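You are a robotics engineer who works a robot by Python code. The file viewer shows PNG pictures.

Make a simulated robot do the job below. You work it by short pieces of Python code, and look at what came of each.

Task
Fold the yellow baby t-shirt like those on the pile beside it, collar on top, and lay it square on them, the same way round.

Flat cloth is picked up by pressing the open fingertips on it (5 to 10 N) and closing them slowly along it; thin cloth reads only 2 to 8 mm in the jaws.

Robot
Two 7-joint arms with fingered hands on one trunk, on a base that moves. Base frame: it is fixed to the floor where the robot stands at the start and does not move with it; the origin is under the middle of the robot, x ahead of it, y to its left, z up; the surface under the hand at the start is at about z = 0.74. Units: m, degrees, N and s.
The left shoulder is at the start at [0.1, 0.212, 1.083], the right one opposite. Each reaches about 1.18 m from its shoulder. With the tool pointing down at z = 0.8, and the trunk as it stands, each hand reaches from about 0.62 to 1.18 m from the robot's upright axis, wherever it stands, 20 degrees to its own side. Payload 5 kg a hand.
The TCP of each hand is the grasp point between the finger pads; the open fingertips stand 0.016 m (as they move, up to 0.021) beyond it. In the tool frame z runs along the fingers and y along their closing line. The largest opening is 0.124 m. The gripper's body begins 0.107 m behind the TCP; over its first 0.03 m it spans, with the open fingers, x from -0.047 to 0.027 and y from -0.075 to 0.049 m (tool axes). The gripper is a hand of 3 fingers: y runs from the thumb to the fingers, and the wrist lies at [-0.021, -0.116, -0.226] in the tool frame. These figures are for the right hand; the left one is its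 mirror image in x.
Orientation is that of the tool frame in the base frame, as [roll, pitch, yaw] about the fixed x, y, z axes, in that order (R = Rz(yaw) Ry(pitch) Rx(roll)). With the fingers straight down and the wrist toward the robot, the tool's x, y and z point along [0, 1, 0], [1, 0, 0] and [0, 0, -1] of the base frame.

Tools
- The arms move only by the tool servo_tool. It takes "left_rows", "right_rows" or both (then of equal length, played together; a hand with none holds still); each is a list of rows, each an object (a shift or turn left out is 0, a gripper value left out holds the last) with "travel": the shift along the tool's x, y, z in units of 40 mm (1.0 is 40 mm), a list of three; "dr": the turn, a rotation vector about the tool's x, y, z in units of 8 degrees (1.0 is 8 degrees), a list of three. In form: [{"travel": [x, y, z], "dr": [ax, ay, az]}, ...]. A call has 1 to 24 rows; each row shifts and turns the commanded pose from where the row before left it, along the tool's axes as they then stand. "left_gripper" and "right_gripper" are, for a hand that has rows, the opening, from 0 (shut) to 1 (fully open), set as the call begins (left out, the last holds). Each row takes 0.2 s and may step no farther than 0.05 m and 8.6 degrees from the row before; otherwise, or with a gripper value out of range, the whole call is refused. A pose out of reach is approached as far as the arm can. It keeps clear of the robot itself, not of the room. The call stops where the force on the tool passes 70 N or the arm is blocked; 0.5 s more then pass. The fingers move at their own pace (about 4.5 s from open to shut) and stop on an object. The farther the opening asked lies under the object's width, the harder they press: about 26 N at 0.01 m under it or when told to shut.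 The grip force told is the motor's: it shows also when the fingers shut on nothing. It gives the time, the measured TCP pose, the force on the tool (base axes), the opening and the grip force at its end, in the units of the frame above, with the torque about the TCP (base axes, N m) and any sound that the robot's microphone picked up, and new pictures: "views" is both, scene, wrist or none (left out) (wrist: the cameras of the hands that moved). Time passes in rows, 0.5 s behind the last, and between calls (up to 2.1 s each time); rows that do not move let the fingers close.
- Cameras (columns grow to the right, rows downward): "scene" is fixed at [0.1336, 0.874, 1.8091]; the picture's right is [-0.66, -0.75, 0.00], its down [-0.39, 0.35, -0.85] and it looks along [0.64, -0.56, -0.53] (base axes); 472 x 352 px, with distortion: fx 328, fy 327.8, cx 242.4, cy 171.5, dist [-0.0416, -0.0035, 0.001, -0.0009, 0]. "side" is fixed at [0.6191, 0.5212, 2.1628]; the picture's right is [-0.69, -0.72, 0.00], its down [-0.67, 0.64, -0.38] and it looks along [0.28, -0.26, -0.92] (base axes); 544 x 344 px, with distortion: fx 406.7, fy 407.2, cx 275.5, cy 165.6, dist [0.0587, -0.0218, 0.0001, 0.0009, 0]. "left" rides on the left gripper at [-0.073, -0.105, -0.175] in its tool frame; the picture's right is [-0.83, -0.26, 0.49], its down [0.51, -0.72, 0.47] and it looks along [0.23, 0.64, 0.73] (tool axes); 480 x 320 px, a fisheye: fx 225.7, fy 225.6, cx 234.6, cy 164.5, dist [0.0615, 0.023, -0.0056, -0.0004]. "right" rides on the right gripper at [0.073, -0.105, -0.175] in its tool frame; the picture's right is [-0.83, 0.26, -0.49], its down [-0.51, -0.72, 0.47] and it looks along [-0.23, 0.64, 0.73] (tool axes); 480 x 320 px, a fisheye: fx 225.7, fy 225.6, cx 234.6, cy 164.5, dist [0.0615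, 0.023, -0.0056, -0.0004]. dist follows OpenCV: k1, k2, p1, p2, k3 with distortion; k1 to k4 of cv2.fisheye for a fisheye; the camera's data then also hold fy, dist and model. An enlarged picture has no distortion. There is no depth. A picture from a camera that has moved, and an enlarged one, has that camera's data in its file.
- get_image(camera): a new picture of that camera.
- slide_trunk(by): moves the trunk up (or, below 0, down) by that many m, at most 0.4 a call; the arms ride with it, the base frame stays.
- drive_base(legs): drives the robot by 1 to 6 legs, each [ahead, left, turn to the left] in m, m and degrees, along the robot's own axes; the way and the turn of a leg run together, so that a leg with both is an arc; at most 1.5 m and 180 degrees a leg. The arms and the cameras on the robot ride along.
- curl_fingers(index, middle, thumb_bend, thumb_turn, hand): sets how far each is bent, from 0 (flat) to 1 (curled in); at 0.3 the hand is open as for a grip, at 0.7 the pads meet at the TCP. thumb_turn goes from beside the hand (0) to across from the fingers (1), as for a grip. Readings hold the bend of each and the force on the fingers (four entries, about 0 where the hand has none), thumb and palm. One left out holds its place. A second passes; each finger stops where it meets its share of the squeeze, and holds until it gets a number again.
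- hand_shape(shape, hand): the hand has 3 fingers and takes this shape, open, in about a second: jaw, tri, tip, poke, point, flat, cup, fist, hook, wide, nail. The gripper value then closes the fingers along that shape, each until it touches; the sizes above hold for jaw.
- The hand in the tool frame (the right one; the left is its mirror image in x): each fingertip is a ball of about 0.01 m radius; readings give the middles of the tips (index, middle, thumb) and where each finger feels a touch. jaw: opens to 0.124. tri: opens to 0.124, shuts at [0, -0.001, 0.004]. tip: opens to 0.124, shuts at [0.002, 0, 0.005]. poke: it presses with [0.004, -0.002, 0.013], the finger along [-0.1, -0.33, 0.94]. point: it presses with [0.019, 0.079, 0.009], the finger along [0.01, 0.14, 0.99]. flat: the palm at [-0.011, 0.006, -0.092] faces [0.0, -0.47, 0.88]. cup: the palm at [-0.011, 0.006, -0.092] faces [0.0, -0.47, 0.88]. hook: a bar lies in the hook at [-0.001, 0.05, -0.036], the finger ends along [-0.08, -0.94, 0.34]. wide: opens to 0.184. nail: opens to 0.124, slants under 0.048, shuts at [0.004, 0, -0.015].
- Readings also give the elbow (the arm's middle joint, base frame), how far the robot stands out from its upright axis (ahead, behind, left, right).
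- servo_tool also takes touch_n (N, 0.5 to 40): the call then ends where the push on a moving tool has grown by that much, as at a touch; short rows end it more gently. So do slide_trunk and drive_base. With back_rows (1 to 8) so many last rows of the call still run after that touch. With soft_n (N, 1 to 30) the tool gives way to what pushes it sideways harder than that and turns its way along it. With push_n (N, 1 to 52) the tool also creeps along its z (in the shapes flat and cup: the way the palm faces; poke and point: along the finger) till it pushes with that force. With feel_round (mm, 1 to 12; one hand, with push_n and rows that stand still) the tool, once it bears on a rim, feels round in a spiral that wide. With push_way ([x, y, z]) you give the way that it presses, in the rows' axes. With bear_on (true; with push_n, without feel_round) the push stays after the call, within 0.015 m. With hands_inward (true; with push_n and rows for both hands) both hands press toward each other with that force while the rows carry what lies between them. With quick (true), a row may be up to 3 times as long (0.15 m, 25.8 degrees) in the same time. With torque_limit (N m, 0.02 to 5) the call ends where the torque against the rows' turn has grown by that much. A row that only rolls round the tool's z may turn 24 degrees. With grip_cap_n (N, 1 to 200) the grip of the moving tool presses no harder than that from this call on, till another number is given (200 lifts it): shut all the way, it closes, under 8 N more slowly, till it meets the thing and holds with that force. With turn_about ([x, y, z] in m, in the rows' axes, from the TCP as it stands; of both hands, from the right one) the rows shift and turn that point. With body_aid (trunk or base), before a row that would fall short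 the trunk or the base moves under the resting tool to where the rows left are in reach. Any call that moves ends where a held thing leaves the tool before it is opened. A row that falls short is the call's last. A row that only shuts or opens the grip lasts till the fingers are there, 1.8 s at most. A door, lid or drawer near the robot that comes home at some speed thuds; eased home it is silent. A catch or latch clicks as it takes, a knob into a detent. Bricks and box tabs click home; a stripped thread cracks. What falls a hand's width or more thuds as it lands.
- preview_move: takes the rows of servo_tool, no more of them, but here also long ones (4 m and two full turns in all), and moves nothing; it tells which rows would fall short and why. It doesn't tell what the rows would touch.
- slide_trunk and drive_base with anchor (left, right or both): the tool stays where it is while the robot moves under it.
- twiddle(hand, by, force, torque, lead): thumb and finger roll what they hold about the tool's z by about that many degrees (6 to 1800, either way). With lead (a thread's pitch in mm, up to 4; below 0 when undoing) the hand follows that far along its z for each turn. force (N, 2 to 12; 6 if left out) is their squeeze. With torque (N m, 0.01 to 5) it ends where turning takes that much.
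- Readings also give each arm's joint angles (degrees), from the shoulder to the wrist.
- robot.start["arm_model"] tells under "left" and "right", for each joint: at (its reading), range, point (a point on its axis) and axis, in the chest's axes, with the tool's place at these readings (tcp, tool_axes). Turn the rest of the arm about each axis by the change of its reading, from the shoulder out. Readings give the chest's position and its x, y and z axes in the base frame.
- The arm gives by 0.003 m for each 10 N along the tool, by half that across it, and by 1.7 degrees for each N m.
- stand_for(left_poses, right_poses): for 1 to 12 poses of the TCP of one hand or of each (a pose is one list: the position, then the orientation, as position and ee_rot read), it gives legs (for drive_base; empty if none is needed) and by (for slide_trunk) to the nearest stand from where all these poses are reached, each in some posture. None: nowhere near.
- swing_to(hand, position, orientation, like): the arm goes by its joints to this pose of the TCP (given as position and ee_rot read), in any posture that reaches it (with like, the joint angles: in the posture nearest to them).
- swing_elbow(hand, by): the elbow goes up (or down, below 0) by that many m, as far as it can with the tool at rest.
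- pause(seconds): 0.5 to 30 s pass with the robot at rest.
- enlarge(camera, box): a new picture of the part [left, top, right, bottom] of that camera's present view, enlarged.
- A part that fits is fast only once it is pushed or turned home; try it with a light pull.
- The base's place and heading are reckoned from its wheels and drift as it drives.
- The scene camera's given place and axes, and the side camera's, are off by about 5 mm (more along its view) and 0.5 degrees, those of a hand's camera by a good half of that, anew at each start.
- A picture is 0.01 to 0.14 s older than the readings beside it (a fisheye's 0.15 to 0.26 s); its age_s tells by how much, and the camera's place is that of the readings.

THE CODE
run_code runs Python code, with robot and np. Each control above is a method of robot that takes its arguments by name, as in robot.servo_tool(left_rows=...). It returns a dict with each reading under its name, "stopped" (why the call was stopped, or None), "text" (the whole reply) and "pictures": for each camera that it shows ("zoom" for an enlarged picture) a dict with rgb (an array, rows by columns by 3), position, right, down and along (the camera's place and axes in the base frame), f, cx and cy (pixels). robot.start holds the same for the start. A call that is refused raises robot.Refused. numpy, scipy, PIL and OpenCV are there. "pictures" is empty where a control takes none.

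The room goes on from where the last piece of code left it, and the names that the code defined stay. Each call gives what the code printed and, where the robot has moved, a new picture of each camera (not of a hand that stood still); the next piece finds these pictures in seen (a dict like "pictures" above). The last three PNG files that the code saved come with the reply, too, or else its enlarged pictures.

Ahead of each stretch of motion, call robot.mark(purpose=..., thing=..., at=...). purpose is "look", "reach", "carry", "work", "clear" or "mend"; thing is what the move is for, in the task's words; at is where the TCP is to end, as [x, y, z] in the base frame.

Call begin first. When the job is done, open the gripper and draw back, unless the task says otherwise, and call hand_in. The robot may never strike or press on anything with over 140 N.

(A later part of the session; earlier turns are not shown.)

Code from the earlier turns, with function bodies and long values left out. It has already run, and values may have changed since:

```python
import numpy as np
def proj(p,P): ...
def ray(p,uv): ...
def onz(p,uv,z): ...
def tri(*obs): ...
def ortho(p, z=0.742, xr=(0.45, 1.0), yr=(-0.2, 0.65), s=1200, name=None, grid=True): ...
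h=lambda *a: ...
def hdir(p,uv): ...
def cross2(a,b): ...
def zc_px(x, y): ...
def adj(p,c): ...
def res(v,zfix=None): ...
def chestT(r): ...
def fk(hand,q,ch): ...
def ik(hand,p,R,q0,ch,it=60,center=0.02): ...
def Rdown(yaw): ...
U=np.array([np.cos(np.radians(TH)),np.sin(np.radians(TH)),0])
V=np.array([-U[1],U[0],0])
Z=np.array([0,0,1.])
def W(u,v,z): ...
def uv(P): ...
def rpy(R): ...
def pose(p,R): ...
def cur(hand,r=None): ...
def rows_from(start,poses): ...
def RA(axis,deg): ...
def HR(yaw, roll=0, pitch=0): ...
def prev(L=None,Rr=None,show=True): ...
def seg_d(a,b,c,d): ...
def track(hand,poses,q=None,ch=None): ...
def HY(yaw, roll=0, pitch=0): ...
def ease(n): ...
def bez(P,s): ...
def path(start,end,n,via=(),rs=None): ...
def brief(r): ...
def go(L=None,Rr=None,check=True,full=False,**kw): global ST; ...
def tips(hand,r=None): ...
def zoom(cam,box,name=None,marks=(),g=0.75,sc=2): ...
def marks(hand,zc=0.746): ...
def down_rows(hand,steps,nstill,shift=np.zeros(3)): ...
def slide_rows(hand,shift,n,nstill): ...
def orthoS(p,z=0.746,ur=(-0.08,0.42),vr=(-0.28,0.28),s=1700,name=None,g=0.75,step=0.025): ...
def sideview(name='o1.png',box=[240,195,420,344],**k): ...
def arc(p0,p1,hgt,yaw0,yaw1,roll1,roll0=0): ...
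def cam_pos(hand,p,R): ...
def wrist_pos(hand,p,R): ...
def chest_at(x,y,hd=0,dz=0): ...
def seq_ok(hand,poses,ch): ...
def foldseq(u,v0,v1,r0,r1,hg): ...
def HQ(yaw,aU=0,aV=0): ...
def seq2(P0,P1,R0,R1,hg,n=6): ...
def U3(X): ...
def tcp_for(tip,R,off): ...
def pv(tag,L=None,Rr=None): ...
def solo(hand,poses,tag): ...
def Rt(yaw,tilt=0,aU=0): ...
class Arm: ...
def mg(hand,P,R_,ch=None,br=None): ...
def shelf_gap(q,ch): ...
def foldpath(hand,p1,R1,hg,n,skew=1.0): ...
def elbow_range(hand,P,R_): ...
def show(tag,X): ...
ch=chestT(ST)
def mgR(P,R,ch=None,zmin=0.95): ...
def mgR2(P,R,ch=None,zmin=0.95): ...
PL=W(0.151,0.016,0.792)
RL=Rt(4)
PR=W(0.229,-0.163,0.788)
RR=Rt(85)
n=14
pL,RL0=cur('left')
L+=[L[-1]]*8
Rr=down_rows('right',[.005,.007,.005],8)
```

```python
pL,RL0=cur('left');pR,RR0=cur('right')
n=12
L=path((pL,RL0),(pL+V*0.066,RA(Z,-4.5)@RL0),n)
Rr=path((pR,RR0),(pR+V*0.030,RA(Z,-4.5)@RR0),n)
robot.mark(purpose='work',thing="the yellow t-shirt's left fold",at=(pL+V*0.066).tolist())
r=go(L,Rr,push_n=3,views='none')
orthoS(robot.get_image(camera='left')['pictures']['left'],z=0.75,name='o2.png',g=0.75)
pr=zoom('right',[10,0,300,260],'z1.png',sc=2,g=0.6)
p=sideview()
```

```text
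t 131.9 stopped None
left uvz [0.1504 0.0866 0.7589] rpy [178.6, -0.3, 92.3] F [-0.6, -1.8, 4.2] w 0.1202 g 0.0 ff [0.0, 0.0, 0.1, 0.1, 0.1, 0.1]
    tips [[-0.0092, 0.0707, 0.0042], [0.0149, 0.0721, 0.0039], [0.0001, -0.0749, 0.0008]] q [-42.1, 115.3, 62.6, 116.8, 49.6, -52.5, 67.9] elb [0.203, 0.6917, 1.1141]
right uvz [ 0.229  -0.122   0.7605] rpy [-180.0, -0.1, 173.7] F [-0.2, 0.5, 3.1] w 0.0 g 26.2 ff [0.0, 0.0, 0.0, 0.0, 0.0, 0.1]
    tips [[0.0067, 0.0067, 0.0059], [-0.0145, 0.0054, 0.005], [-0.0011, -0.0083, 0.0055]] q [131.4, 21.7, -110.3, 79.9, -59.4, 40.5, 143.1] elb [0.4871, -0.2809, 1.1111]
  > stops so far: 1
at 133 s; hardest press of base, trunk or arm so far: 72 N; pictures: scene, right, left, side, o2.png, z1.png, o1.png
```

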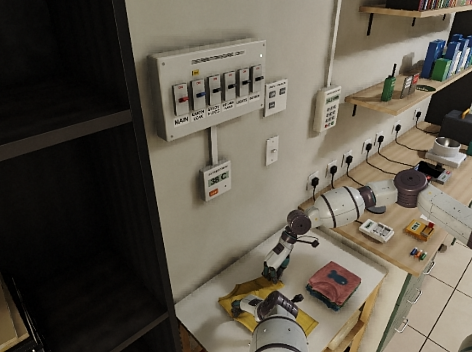

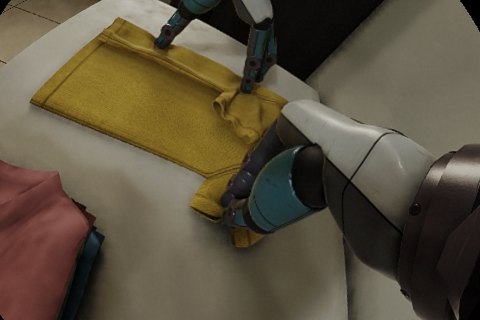

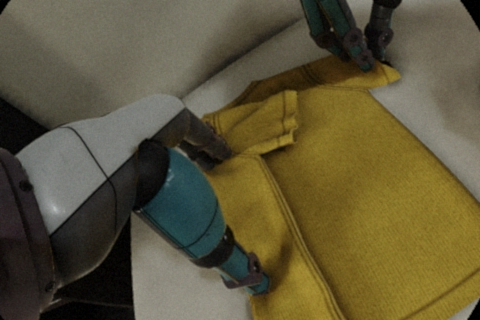

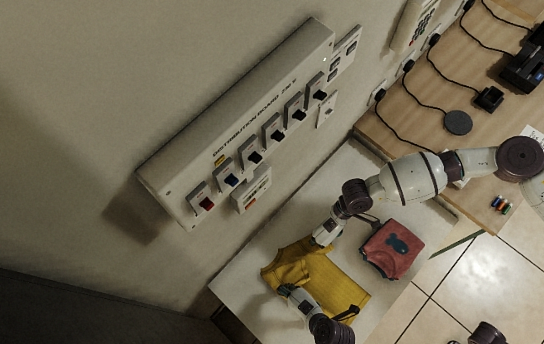

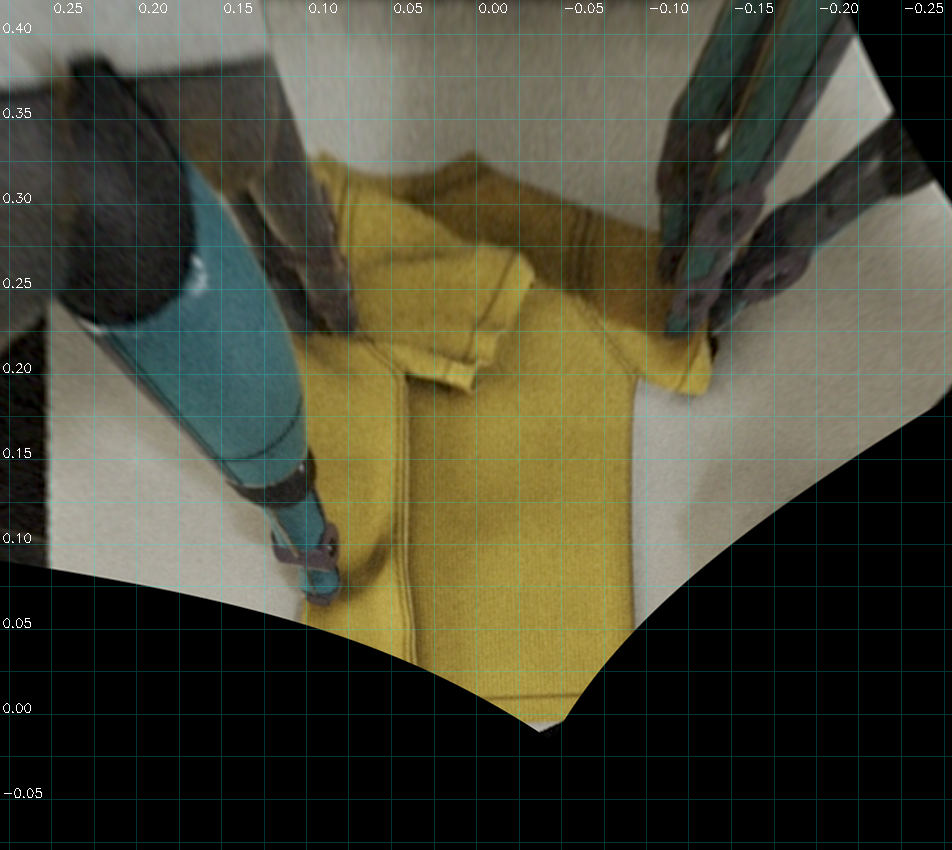

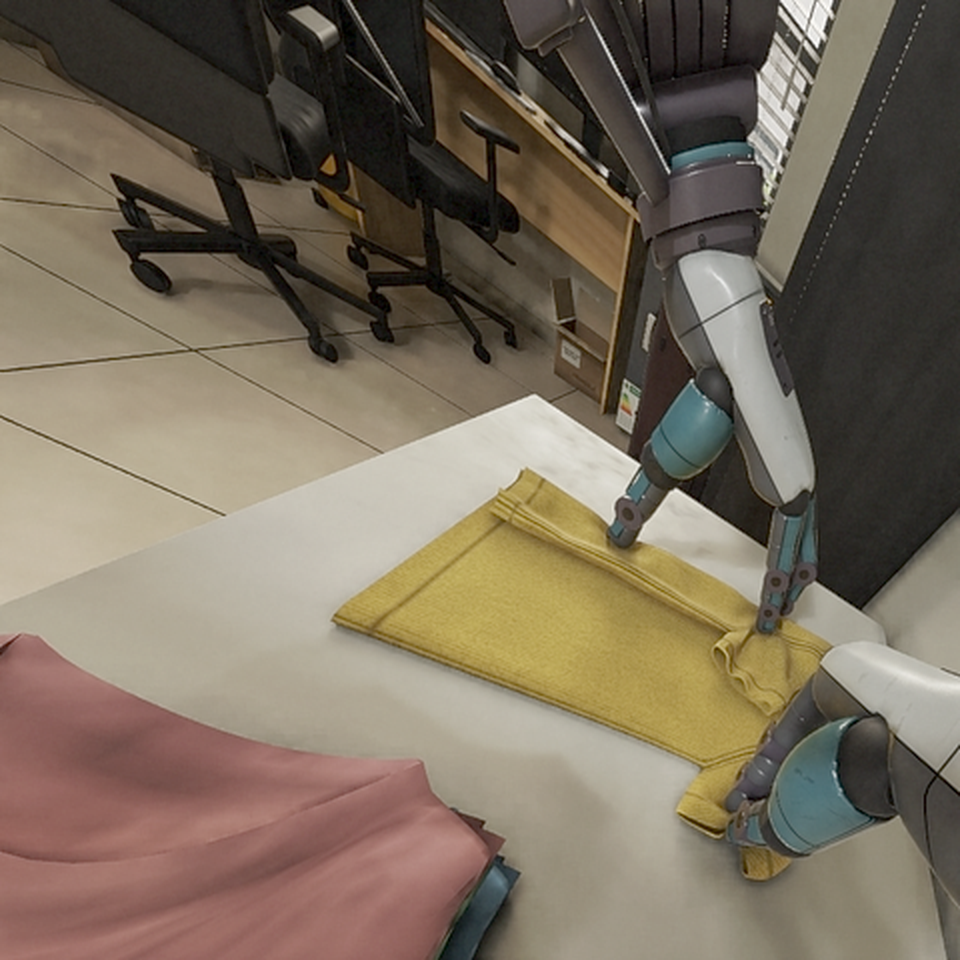

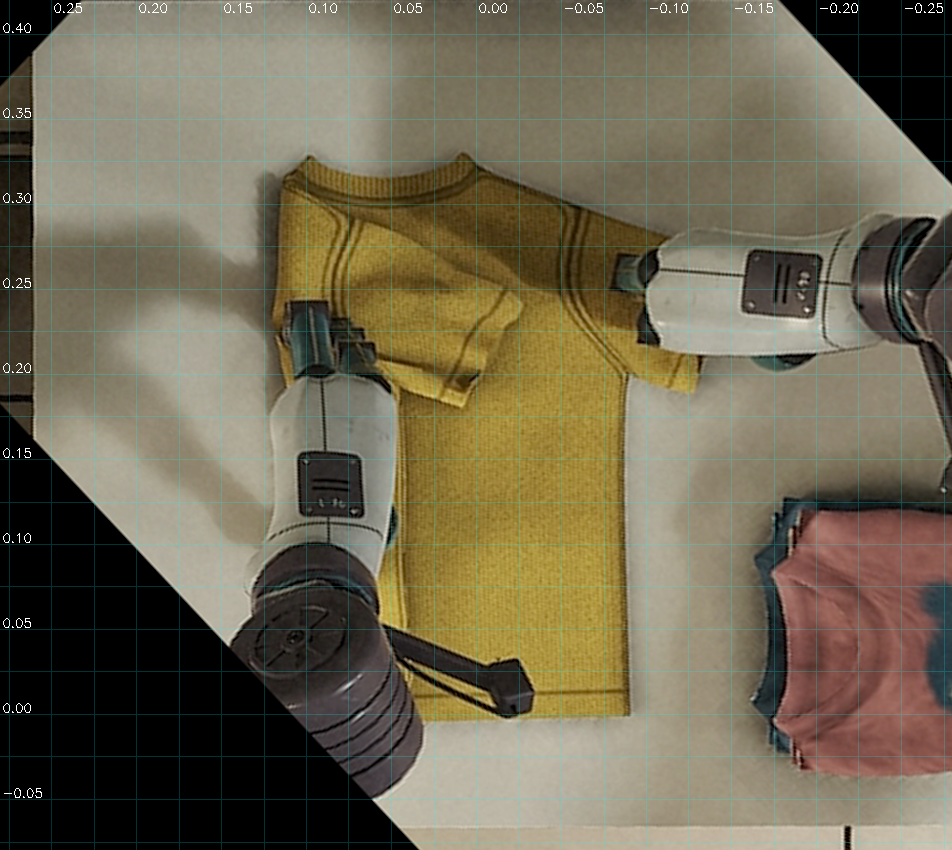

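```python
pL,RL0=cur('left')
PL=W(0.023,-0.080,0.79);RL=Rt(-88)
n=17
first=[(pL+Z*0.012,RL0)]
L=first+path(first[0],(PL,RL),n,via=[pL+Z*0.08,W(0.03,-0.07,0.84)])
print([mg('left',p_,R_)[0] for p_,R_ in L])
robot.mark(purpose='reach',thing="the yellow t-shirt's right hem corner",at=W(0.023,-0.08,0.759).tolist())
r=go(L,None,left_gripper=0.3,views='none')
orthoS(robot.get_image(camera='left')['pictures']['left'],z=0.746,name='o2.png',g=0.75)
print([uv(t).round(3) for t in tips('left')])
pr=zoom('right',[10,0,300,260],'z1.png',sc=2,g=0.6)
p=sideview()
```

```text
[27, 27, 27, 27, 27, 27, 26, 25, 25, 24, 23, 23, 23, 24, 24, 25, 25, 24]
t 136.8 stopped None
left uvz [ 0.0241 -0.0788  0.7902] rpy [179.8, 0.0, 5.3] F [0.1, -0.1, -0.3] w 0.037 g 0.1 ff [0.1, 0.1, 0.0, 0.0, 0.0, 0.0]
    tips [[-0.0078, 0.0289, 0.0051], [0.0167, 0.028, 0.0047], [-0.0001, -0.0288, 0.003]] q [-44.0, 122.0, 68.4, 117.3, 113.6, -45.3, -42.6] elb [0.2508, 0.6639, 1.123]
right uvz [ 0.2294 -0.1219  0.7604] rpy [-180.0, -0.1, 173.6] F [0.4, 0.2, 4.6] w 0.0 g 26.1 ff [0.0, 0.0, 0.0, 0.0, 0.0, 0.1]
    tips [[0.0067, 0.0067, 0.0059], [-0.0145, 0.0054, 0.005], [-0.0011, -0.0083, 0.0055]] q [130.8, 21.6, -110.4, 79.5, -59.4, 40.3, 142.8] elb [0.487, -0.2799, 1.1129]
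  > stops so far: 1
[array([ 0.017, -0.108,  0.785]), array([ 0.042, -0.106,  0.786]), array([ 0.023, -0.05 ,  0.787])]
at 137 s; hardest press of base, trunk or arm so far: 72 N; pictures: scene, left, side, o2.png, z1.png, o1.png
```

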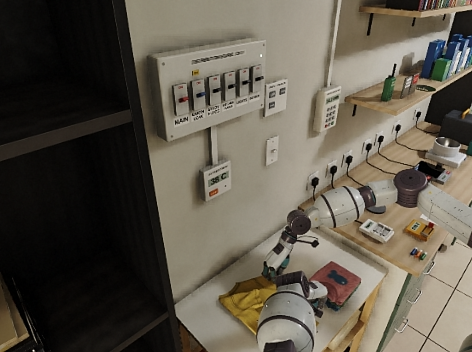

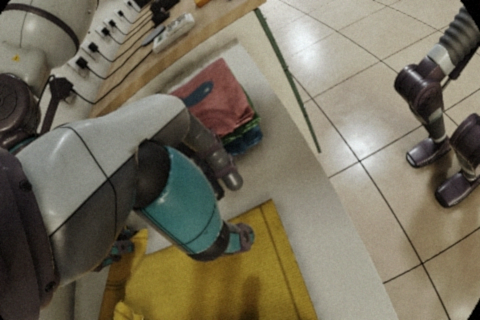

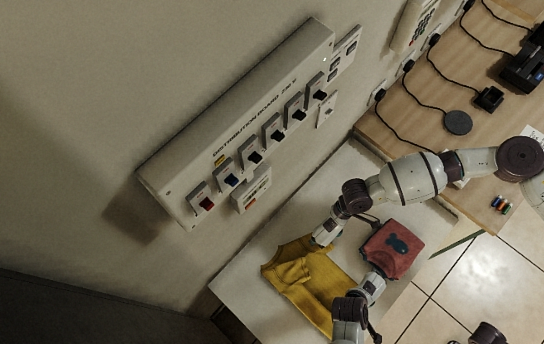

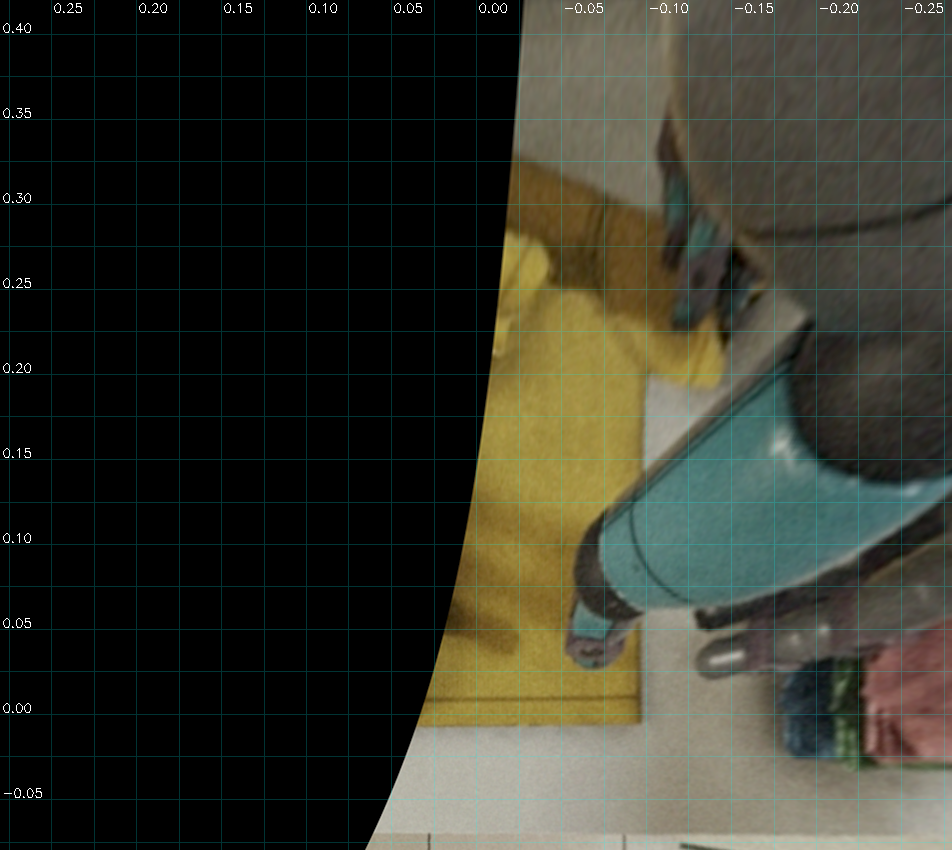

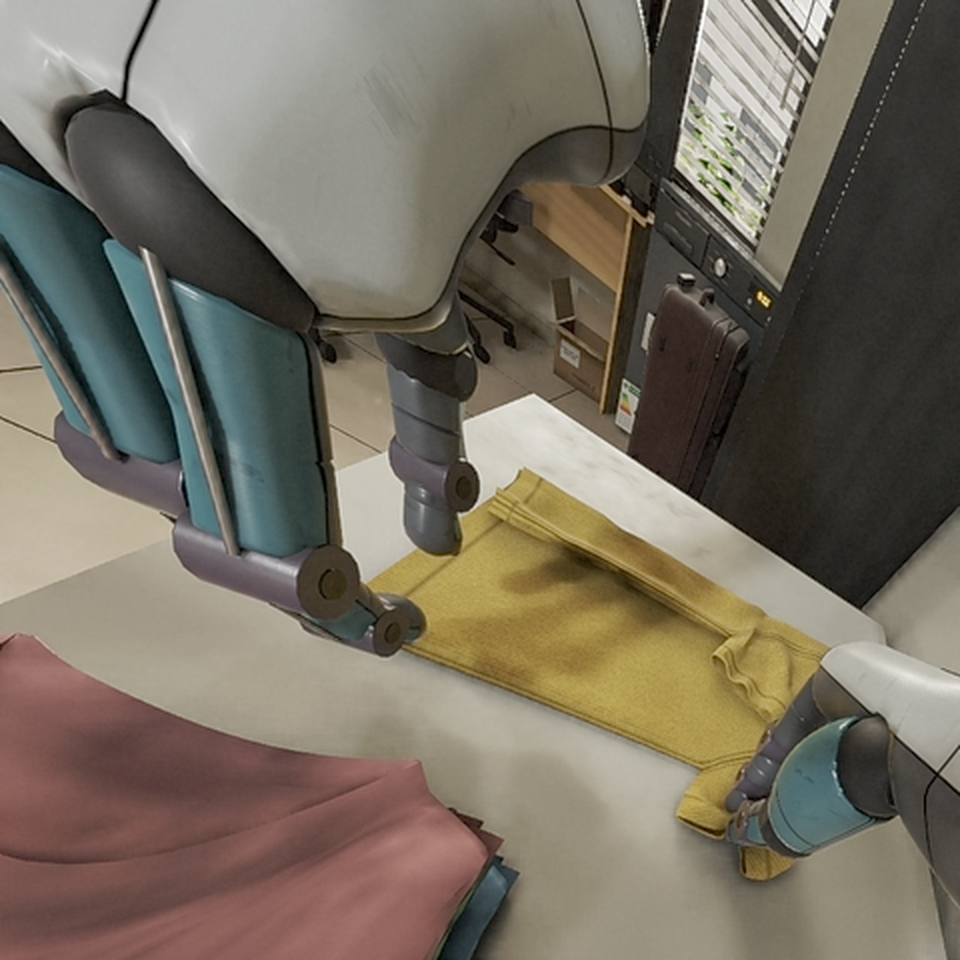

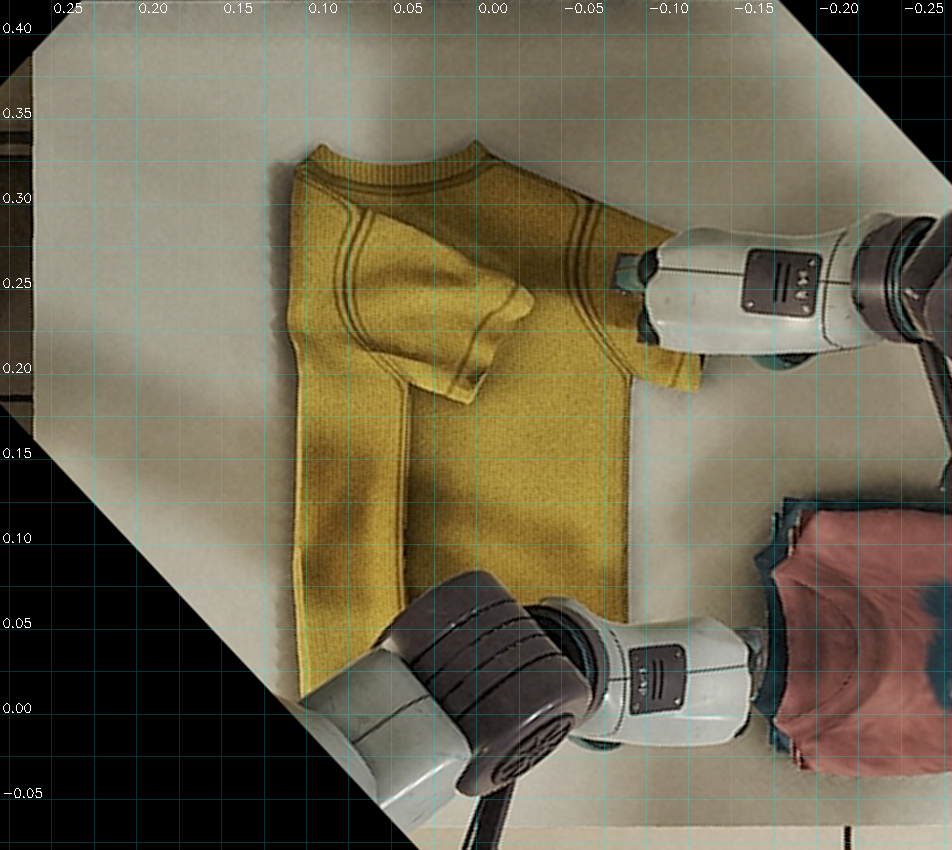

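```python
r=go(down_rows('left',[.005,.007,.006],8,shift=-V*0.004-U*0.005),None,push_n=6,views='none')
pl=zoom('left',[170,130,310,270],'z1.png',sc=2,g=0.7)
if r['left_contact_force'][2]>4:
    robot.mark(purpose='work',thing="the yellow t-shirt's right hem corner",at=W(0.019,-0.071,0.759).tolist())
    r=go(slide_rows('left',V*0.012,7,4),None,left_gripper=0.0,push_n=6,views='none')
    pl=zoom('left',[170,130,310,270],'z2.png',sc=2,g=0.7)
    pr=zoom('right',[10,30,170,190],'z3.png',sc=2,g=0.6)
```

```text
t 139.1 stopped None
left uvz [ 0.0188 -0.0837  0.7594] rpy [180.0, 0.2, 5.4] F [0.0, -0.3, 7.1] w 0.0362 g 0.1 ff [0.1, 0.1, 0.1, 0.1, 0.0, 0.0]
    tips [[-0.0078, 0.0289, 0.0051], [0.0167, 0.028, 0.0047], [0.0004, -0.0293, 0.0036]] q [-45.8, 123.0, 66.4, 117.2, 111.5, -42.5, -42.3] elb [0.2588, 0.66, 1.1149]
right uvz [ 0.2292 -0.122   0.7604] rpy [-180.0, -0.1, 173.6] F [0.5, 0.3, 4.2] w 0.0 g 26.1 ff [0.0, 0.0, 0.0, 0.0, 0.0, 0.0]
    tips [[0.0067, 0.0067, 0.0059], [-0.0145, 0.0054, 0.005], [-0.0011, -0.0083, 0.0055]] q [130.8, 21.6, -110.4, 79.5, -59.4, 40.3, 142.8] elb [0.487, -0.2799, 1.1129]
  > stops so far: 1
t 141.6 stopped None
left uvz [ 0.0187 -0.0715  0.7589] rpy [179.8, 0.3, 5.4] F [-0.7, 0.4, 4.4] w 0.0 g 26.1 ff [0.0, 0.1, 0.1, 0.1, 0.0, 0.0]
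    tips [[-0.0096, 0.0019, 0.0055], [0.0151, 0.0018, 0.0026], [0.0022, -0.0054, 0.0022]] q [-45.9, 121.6, 66.5, 117.1, 112.6, -43.1, -44.3] elb [0.2499, 0.6659, 1.1129]
right uvz [ 0.2293 -0.1219  0.7604] rpy [-180.0, -0.1, 173.6] F [0.2, 0.1, 4.1] w 0.0 g 25.6 ff [0.0, 0.0, 0.1, 0.0, 0.0, 0.0]
    tips [[0.0067, 0.0067, 0.0059], [-0.0145, 0.0054, 0.005], [-0.0011, -0.0083, 0.0055]] q [130.8, 21.6, -110.4, 79.5, -59.4, 40.3, 142.8] elb [0.487, -0.2799, 1.1129]
  > stops so far: 1
at 142 s; hardest press of base, trunk or arm so far: 72 N; pictures: scene, left, side, z1.png, z2.png, z3.png
```

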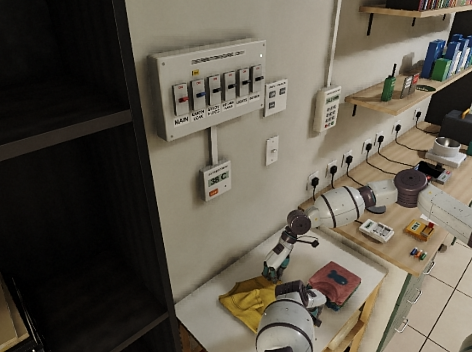

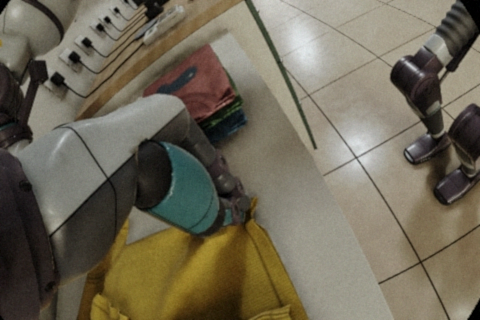

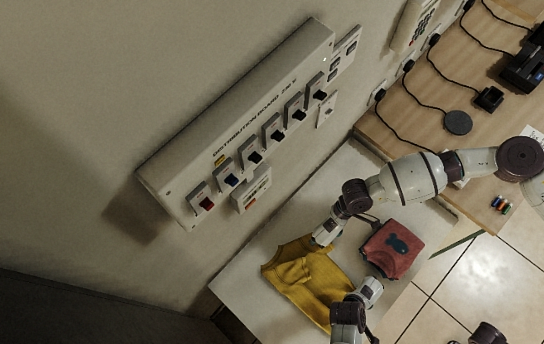

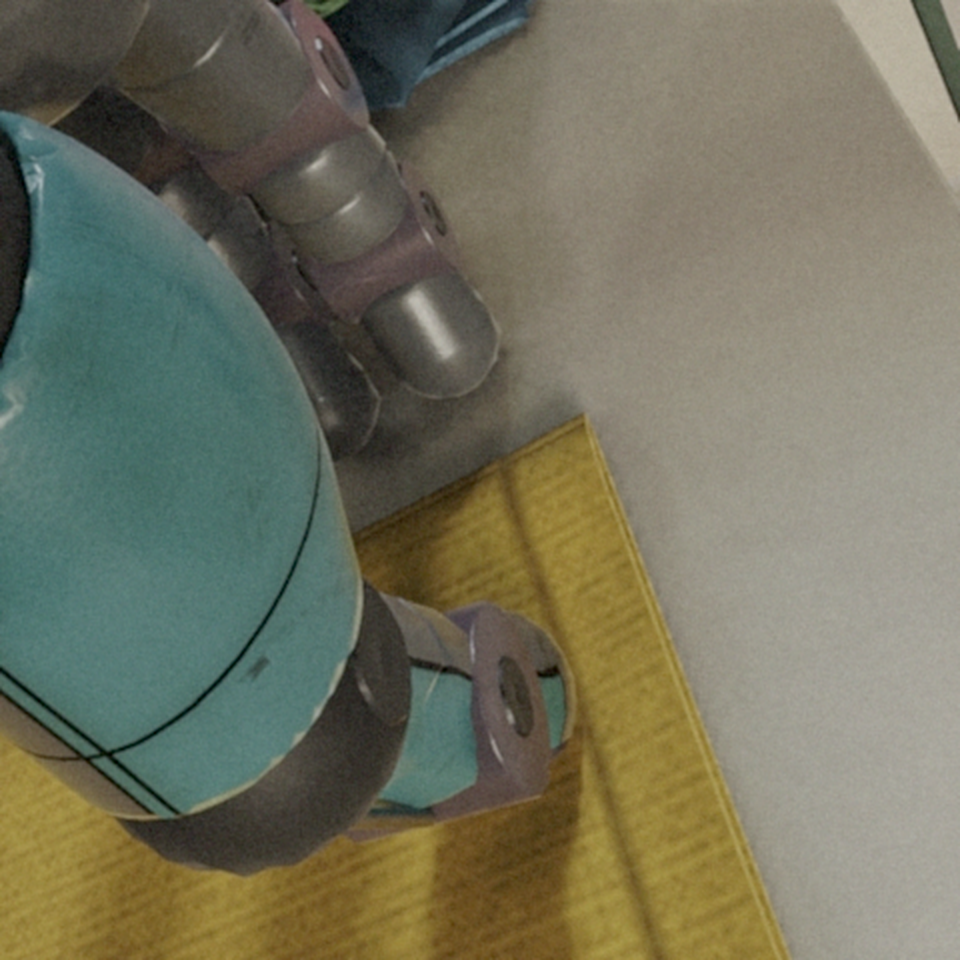

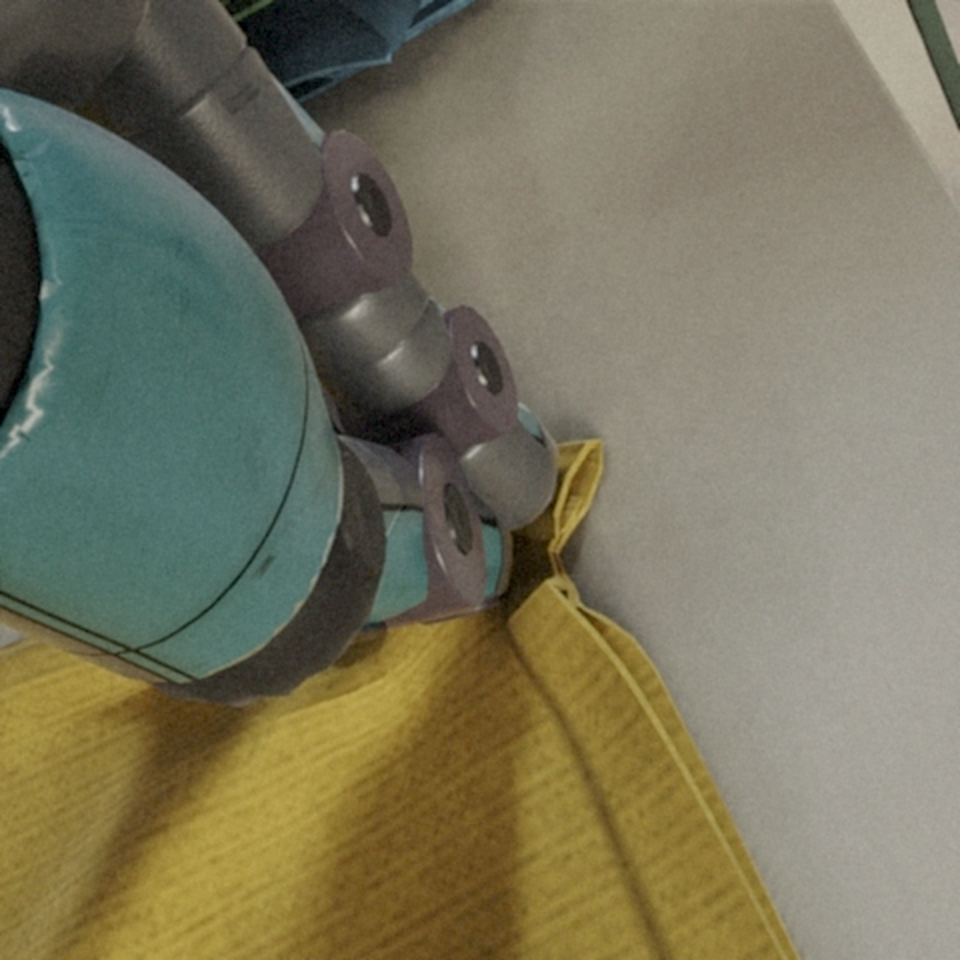

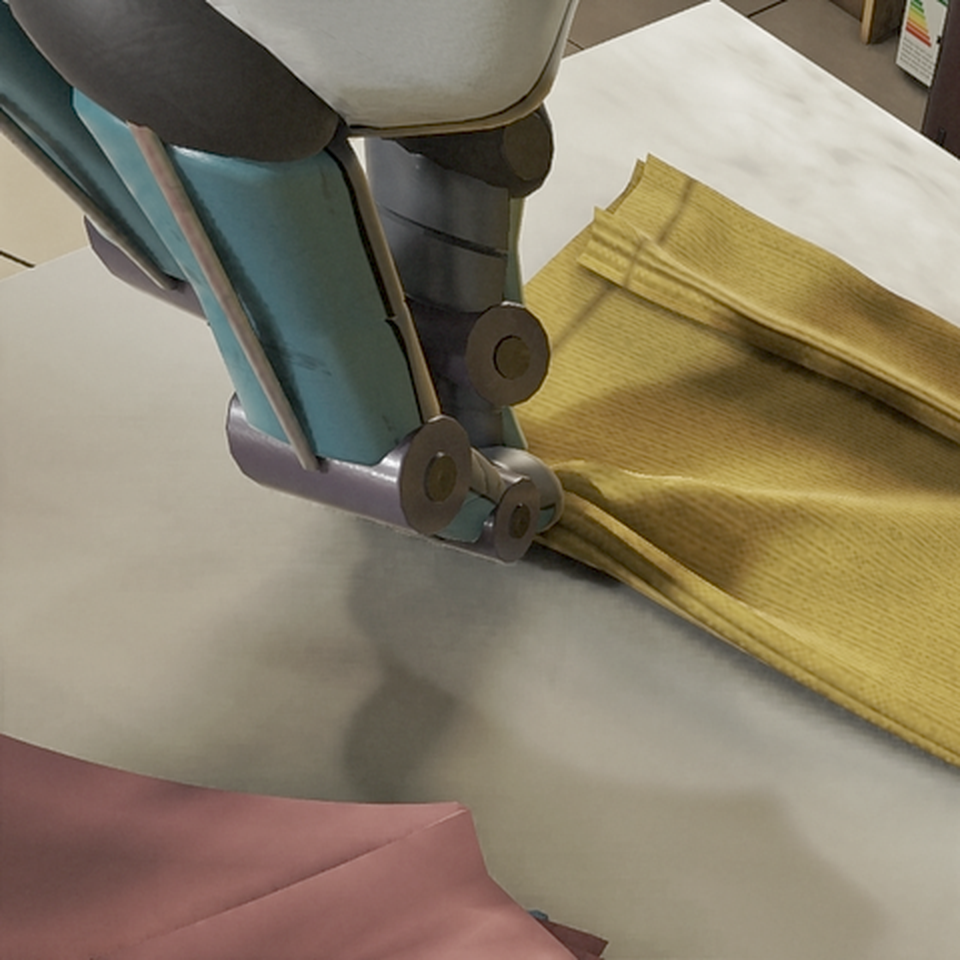

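```python
pL,RL0=cur('left');pR,RR0=cur('right')
PLe=W(0.019,-0.016,0.776);RLe=Rt(-90,-30)
PRe=W(0.229,0.042,0.782);RRe=Rt(99,18)
N=18
FL=foldpath('left',PLe,RLe,0.022,N,skew=1.2);FR=foldpath('right',PRe,RRe,0.058,N,skew=1.2)
for a,b in zip(FL,FR):print(uv(a[0]).round(3),mg('left',*a)[0],uv(b[0]).round(3),mgR2(*b)[0])
print(shelf_gap(mg('left',PLe,RLe)[1],ch))
pv('all',FL,FR)
robot.mark(purpose='work',thing="the yellow t-shirt's right side",at=PRe.tolist())
r=go(FL[:9],FR[:9],views='none')
pl=zoom('left',[100,120,330,320],'z2.png',sc=2,g=0.7)
pr=zoom('right',[10,0,330,300],'z1.png',sc=2,g=0.6)
p=sideview()
```

```text
[ 0.019 -0.071  0.76 ] 24 [ 0.229 -0.121  0.764] 31
[ 0.019 -0.07   0.763] 25 [ 0.229 -0.119  0.77 ] 31
[ 0.019 -0.069  0.766] 25 [ 0.229 -0.115  0.778] 31
[ 0.019 -0.067  0.77 ] 26 [ 0.229 -0.109  0.787] 32
[ 0.019 -0.064  0.774] 26 [ 0.229 -0.101  0.798] 32
[ 0.019 -0.06   0.779] 26 [ 0.229 -0.089  0.808] 32
[ 0.019 -0.055  0.783] 27 [ 0.229 -0.075  0.818] 32
[ 0.019 -0.05   0.787] 26 [ 0.229 -0.058  0.825] 32
[ 0.019 -0.044  0.789] 26 [ 0.229 -0.04   0.829] 32
[ 0.019 -0.038  0.791] 22 [ 0.229 -0.022  0.83 ] 30
[ 0.019 -0.032  0.79 ] 19 [ 0.229 -0.005  0.827] 28
[ 0.019 -0.027  0.789] 15 [0.229 0.009 0.821] 25
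[ 0.019 -0.023  0.787] 13 [0.229 0.021 0.814] 23
[ 0.019 -0.02   0.784] 10 [0.229 0.029 0.806] 21
[ 0.019 -0.018  0.782] 11 [0.229 0.035 0.798] 19
[ 0.019 -0.017  0.779] 12 [0.229 0.039 0.791] 18
[ 0.019 -0.016  0.777] 12 [0.229 0.041 0.785] 17
[ 0.019 -0.016  0.776] 12 [0.229 0.042 0.782] 17
0.19633694508327193
all ['every row is in reach']
t 144.8 stopped None
left uvz [ 0.0189 -0.0429  0.786 ] rpy [167.0, 0.2, 4.3] F [0.0, -0.1, -0.1] w 0.0 g 25.9 ff [0.1, 0.0, 0.1, 0.0, 0.0, 0.0]
    tips [[-0.0085, 0.0026, 0.0044], [0.0146, 0.001, 0.0038], [0.003, -0.0061, 0.003]] q [-48.7, 113.9, 69.9, 115.1, 131.6, -43.0, -65.6] elb [0.195, 0.6959, 1.0949]
right uvz [ 0.2288 -0.0387  0.8266] rpy [-171.8, 0.3, -178.4] F [0.2, -0.1, -0.2] w 0.0 g 25.9 ff [0.0, 0.0, 0.0, 0.0, 0.0, 0.0]
    tips [[0.0067, 0.0067, 0.0059], [-0.0145, 0.0054, 0.005], [-0.0012, -0.0076, 0.0036]] q [135.4, 9.0, -108.7, 69.2, -57.2, 53.4, 141.3] elb [0.497, -0.175, 1.1529]
  > stops so far: 1
at 146 s; hardest press of base, trunk or arm so far: 72 N; pictures: scene, right, left, side, z2.png, z1.png, o1.png
```

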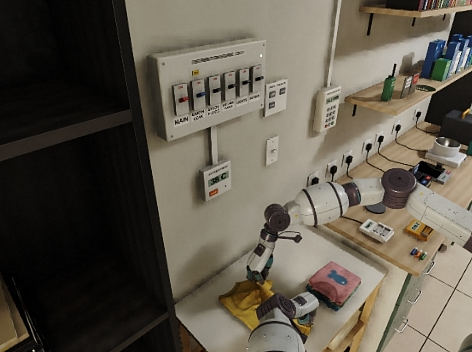

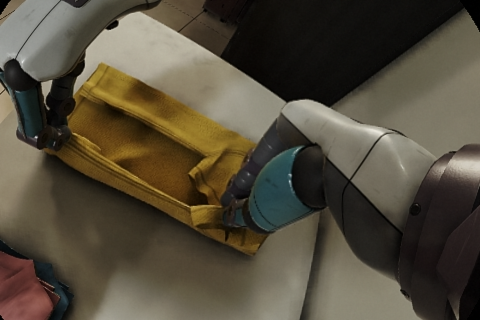

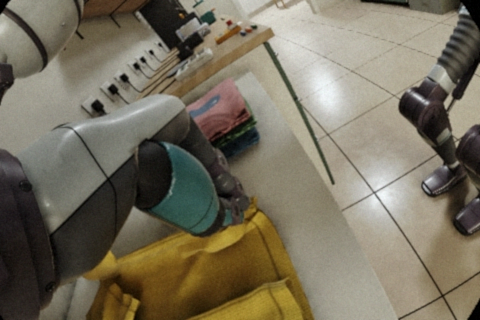

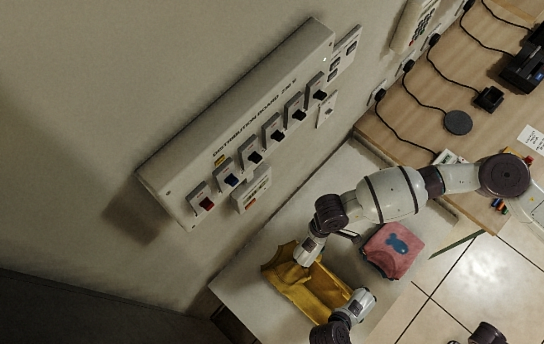

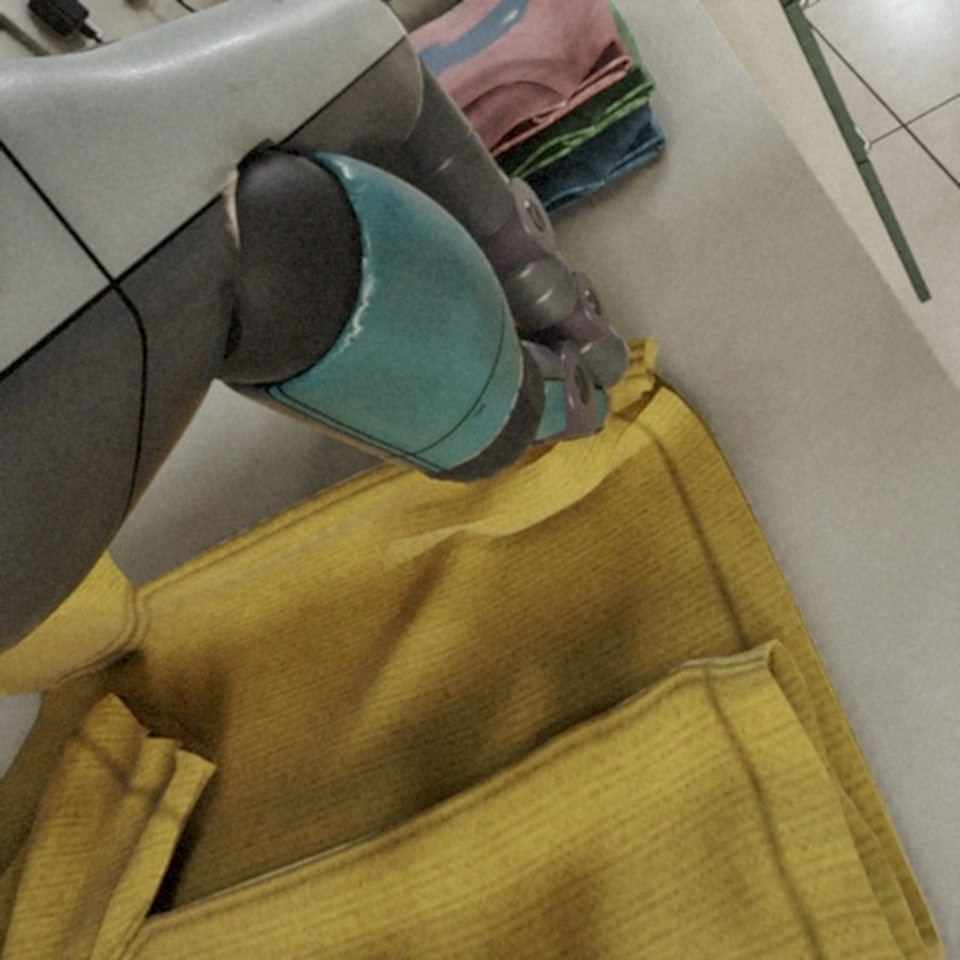

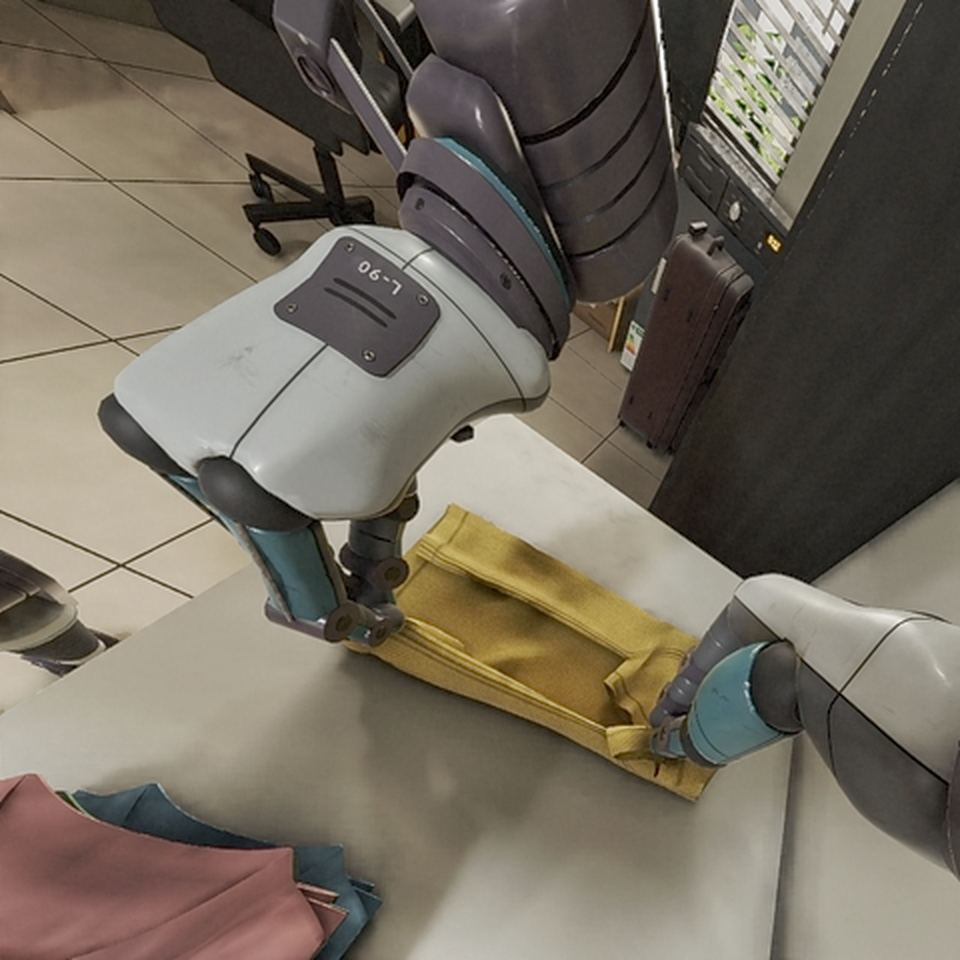

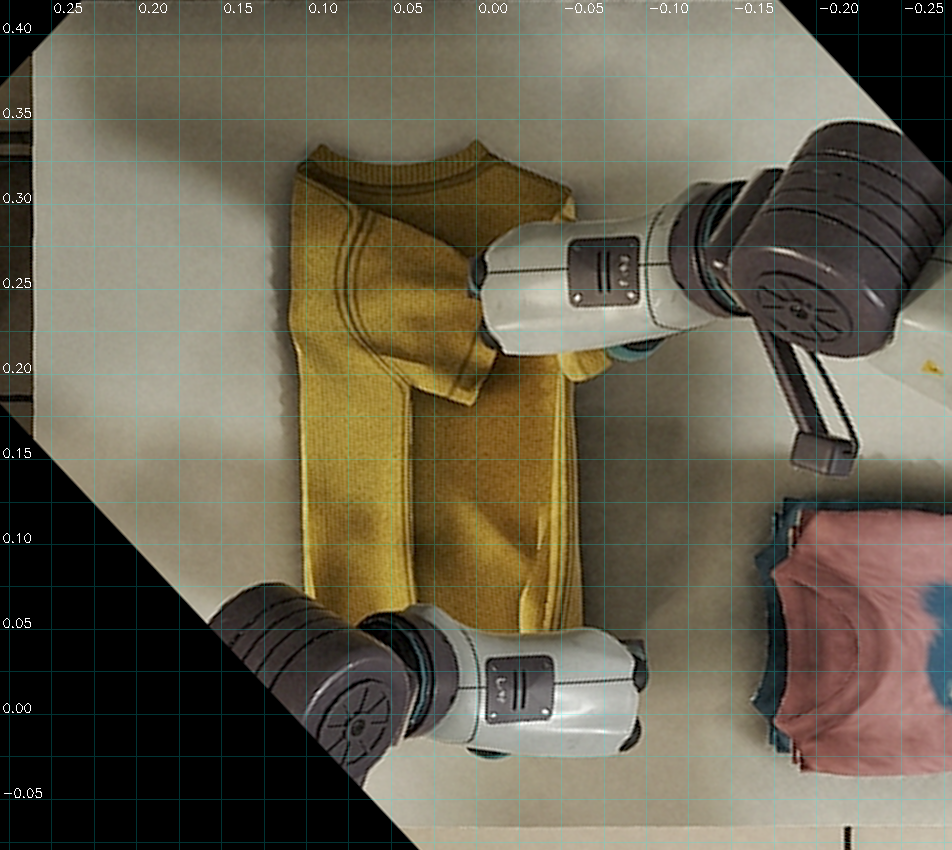

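```python
FL2=[(p_+V*0.020*k,R_) for (p_,R_),k in zip(FL[9:],np.sin(np.arange(1,10)/9*np.pi/2))]
r=go(FL2,FR[9:],views='none')
pl=zoom('left',[100,120,330,320],'z2.png',sc=2,g=0.7)
pr=zoom('right',[10,0,330,300],'z1.png',sc=2,g=0.6)
p=sideview()
```

```text
t 151.0 stopped None
left uvz [0.0198 0.0032 0.7763] rpy [149.9, 0.1, 3.1] F [0.1, -0.1, -0.4] w 0.0 g 26.1 ff [0.1, 0.0, 0.1, 0.0, 0.0, 0.0]
    tips [[-0.0085, 0.0026, 0.0044], [0.0146, 0.001, 0.0038], [0.003, -0.0061, 0.003]] q [-56.4, 108.8, 71.1, 107.1, 159.2, -49.4, -97.2] elb [0.154, 0.7119, 1.069]
right uvz [0.23   0.0413 0.784 ] rpy [-162.0, 0.2, -168.2] F [0.5, -0.2, 0.0] w 0.0 g 26.2 ff [0.2, 0.1, 0.1, 0.1, 0.0, 0.0]
    tips [[0.0067, 0.0067, 0.0059], [-0.0145, 0.0054, 0.005], [-0.0012, -0.0076, 0.0036]] q [127.5, -6.5, -102.1, 49.8, -67.2, 67.9, 133.5] elb [0.4869, -0.0459, 1.0931]
  > stops so far: 1
at 152 s; hardest press of base, trunk or arm so far: 72 N; pictures: scene, right, left, side, z2.png, z1.png, o1.png
```

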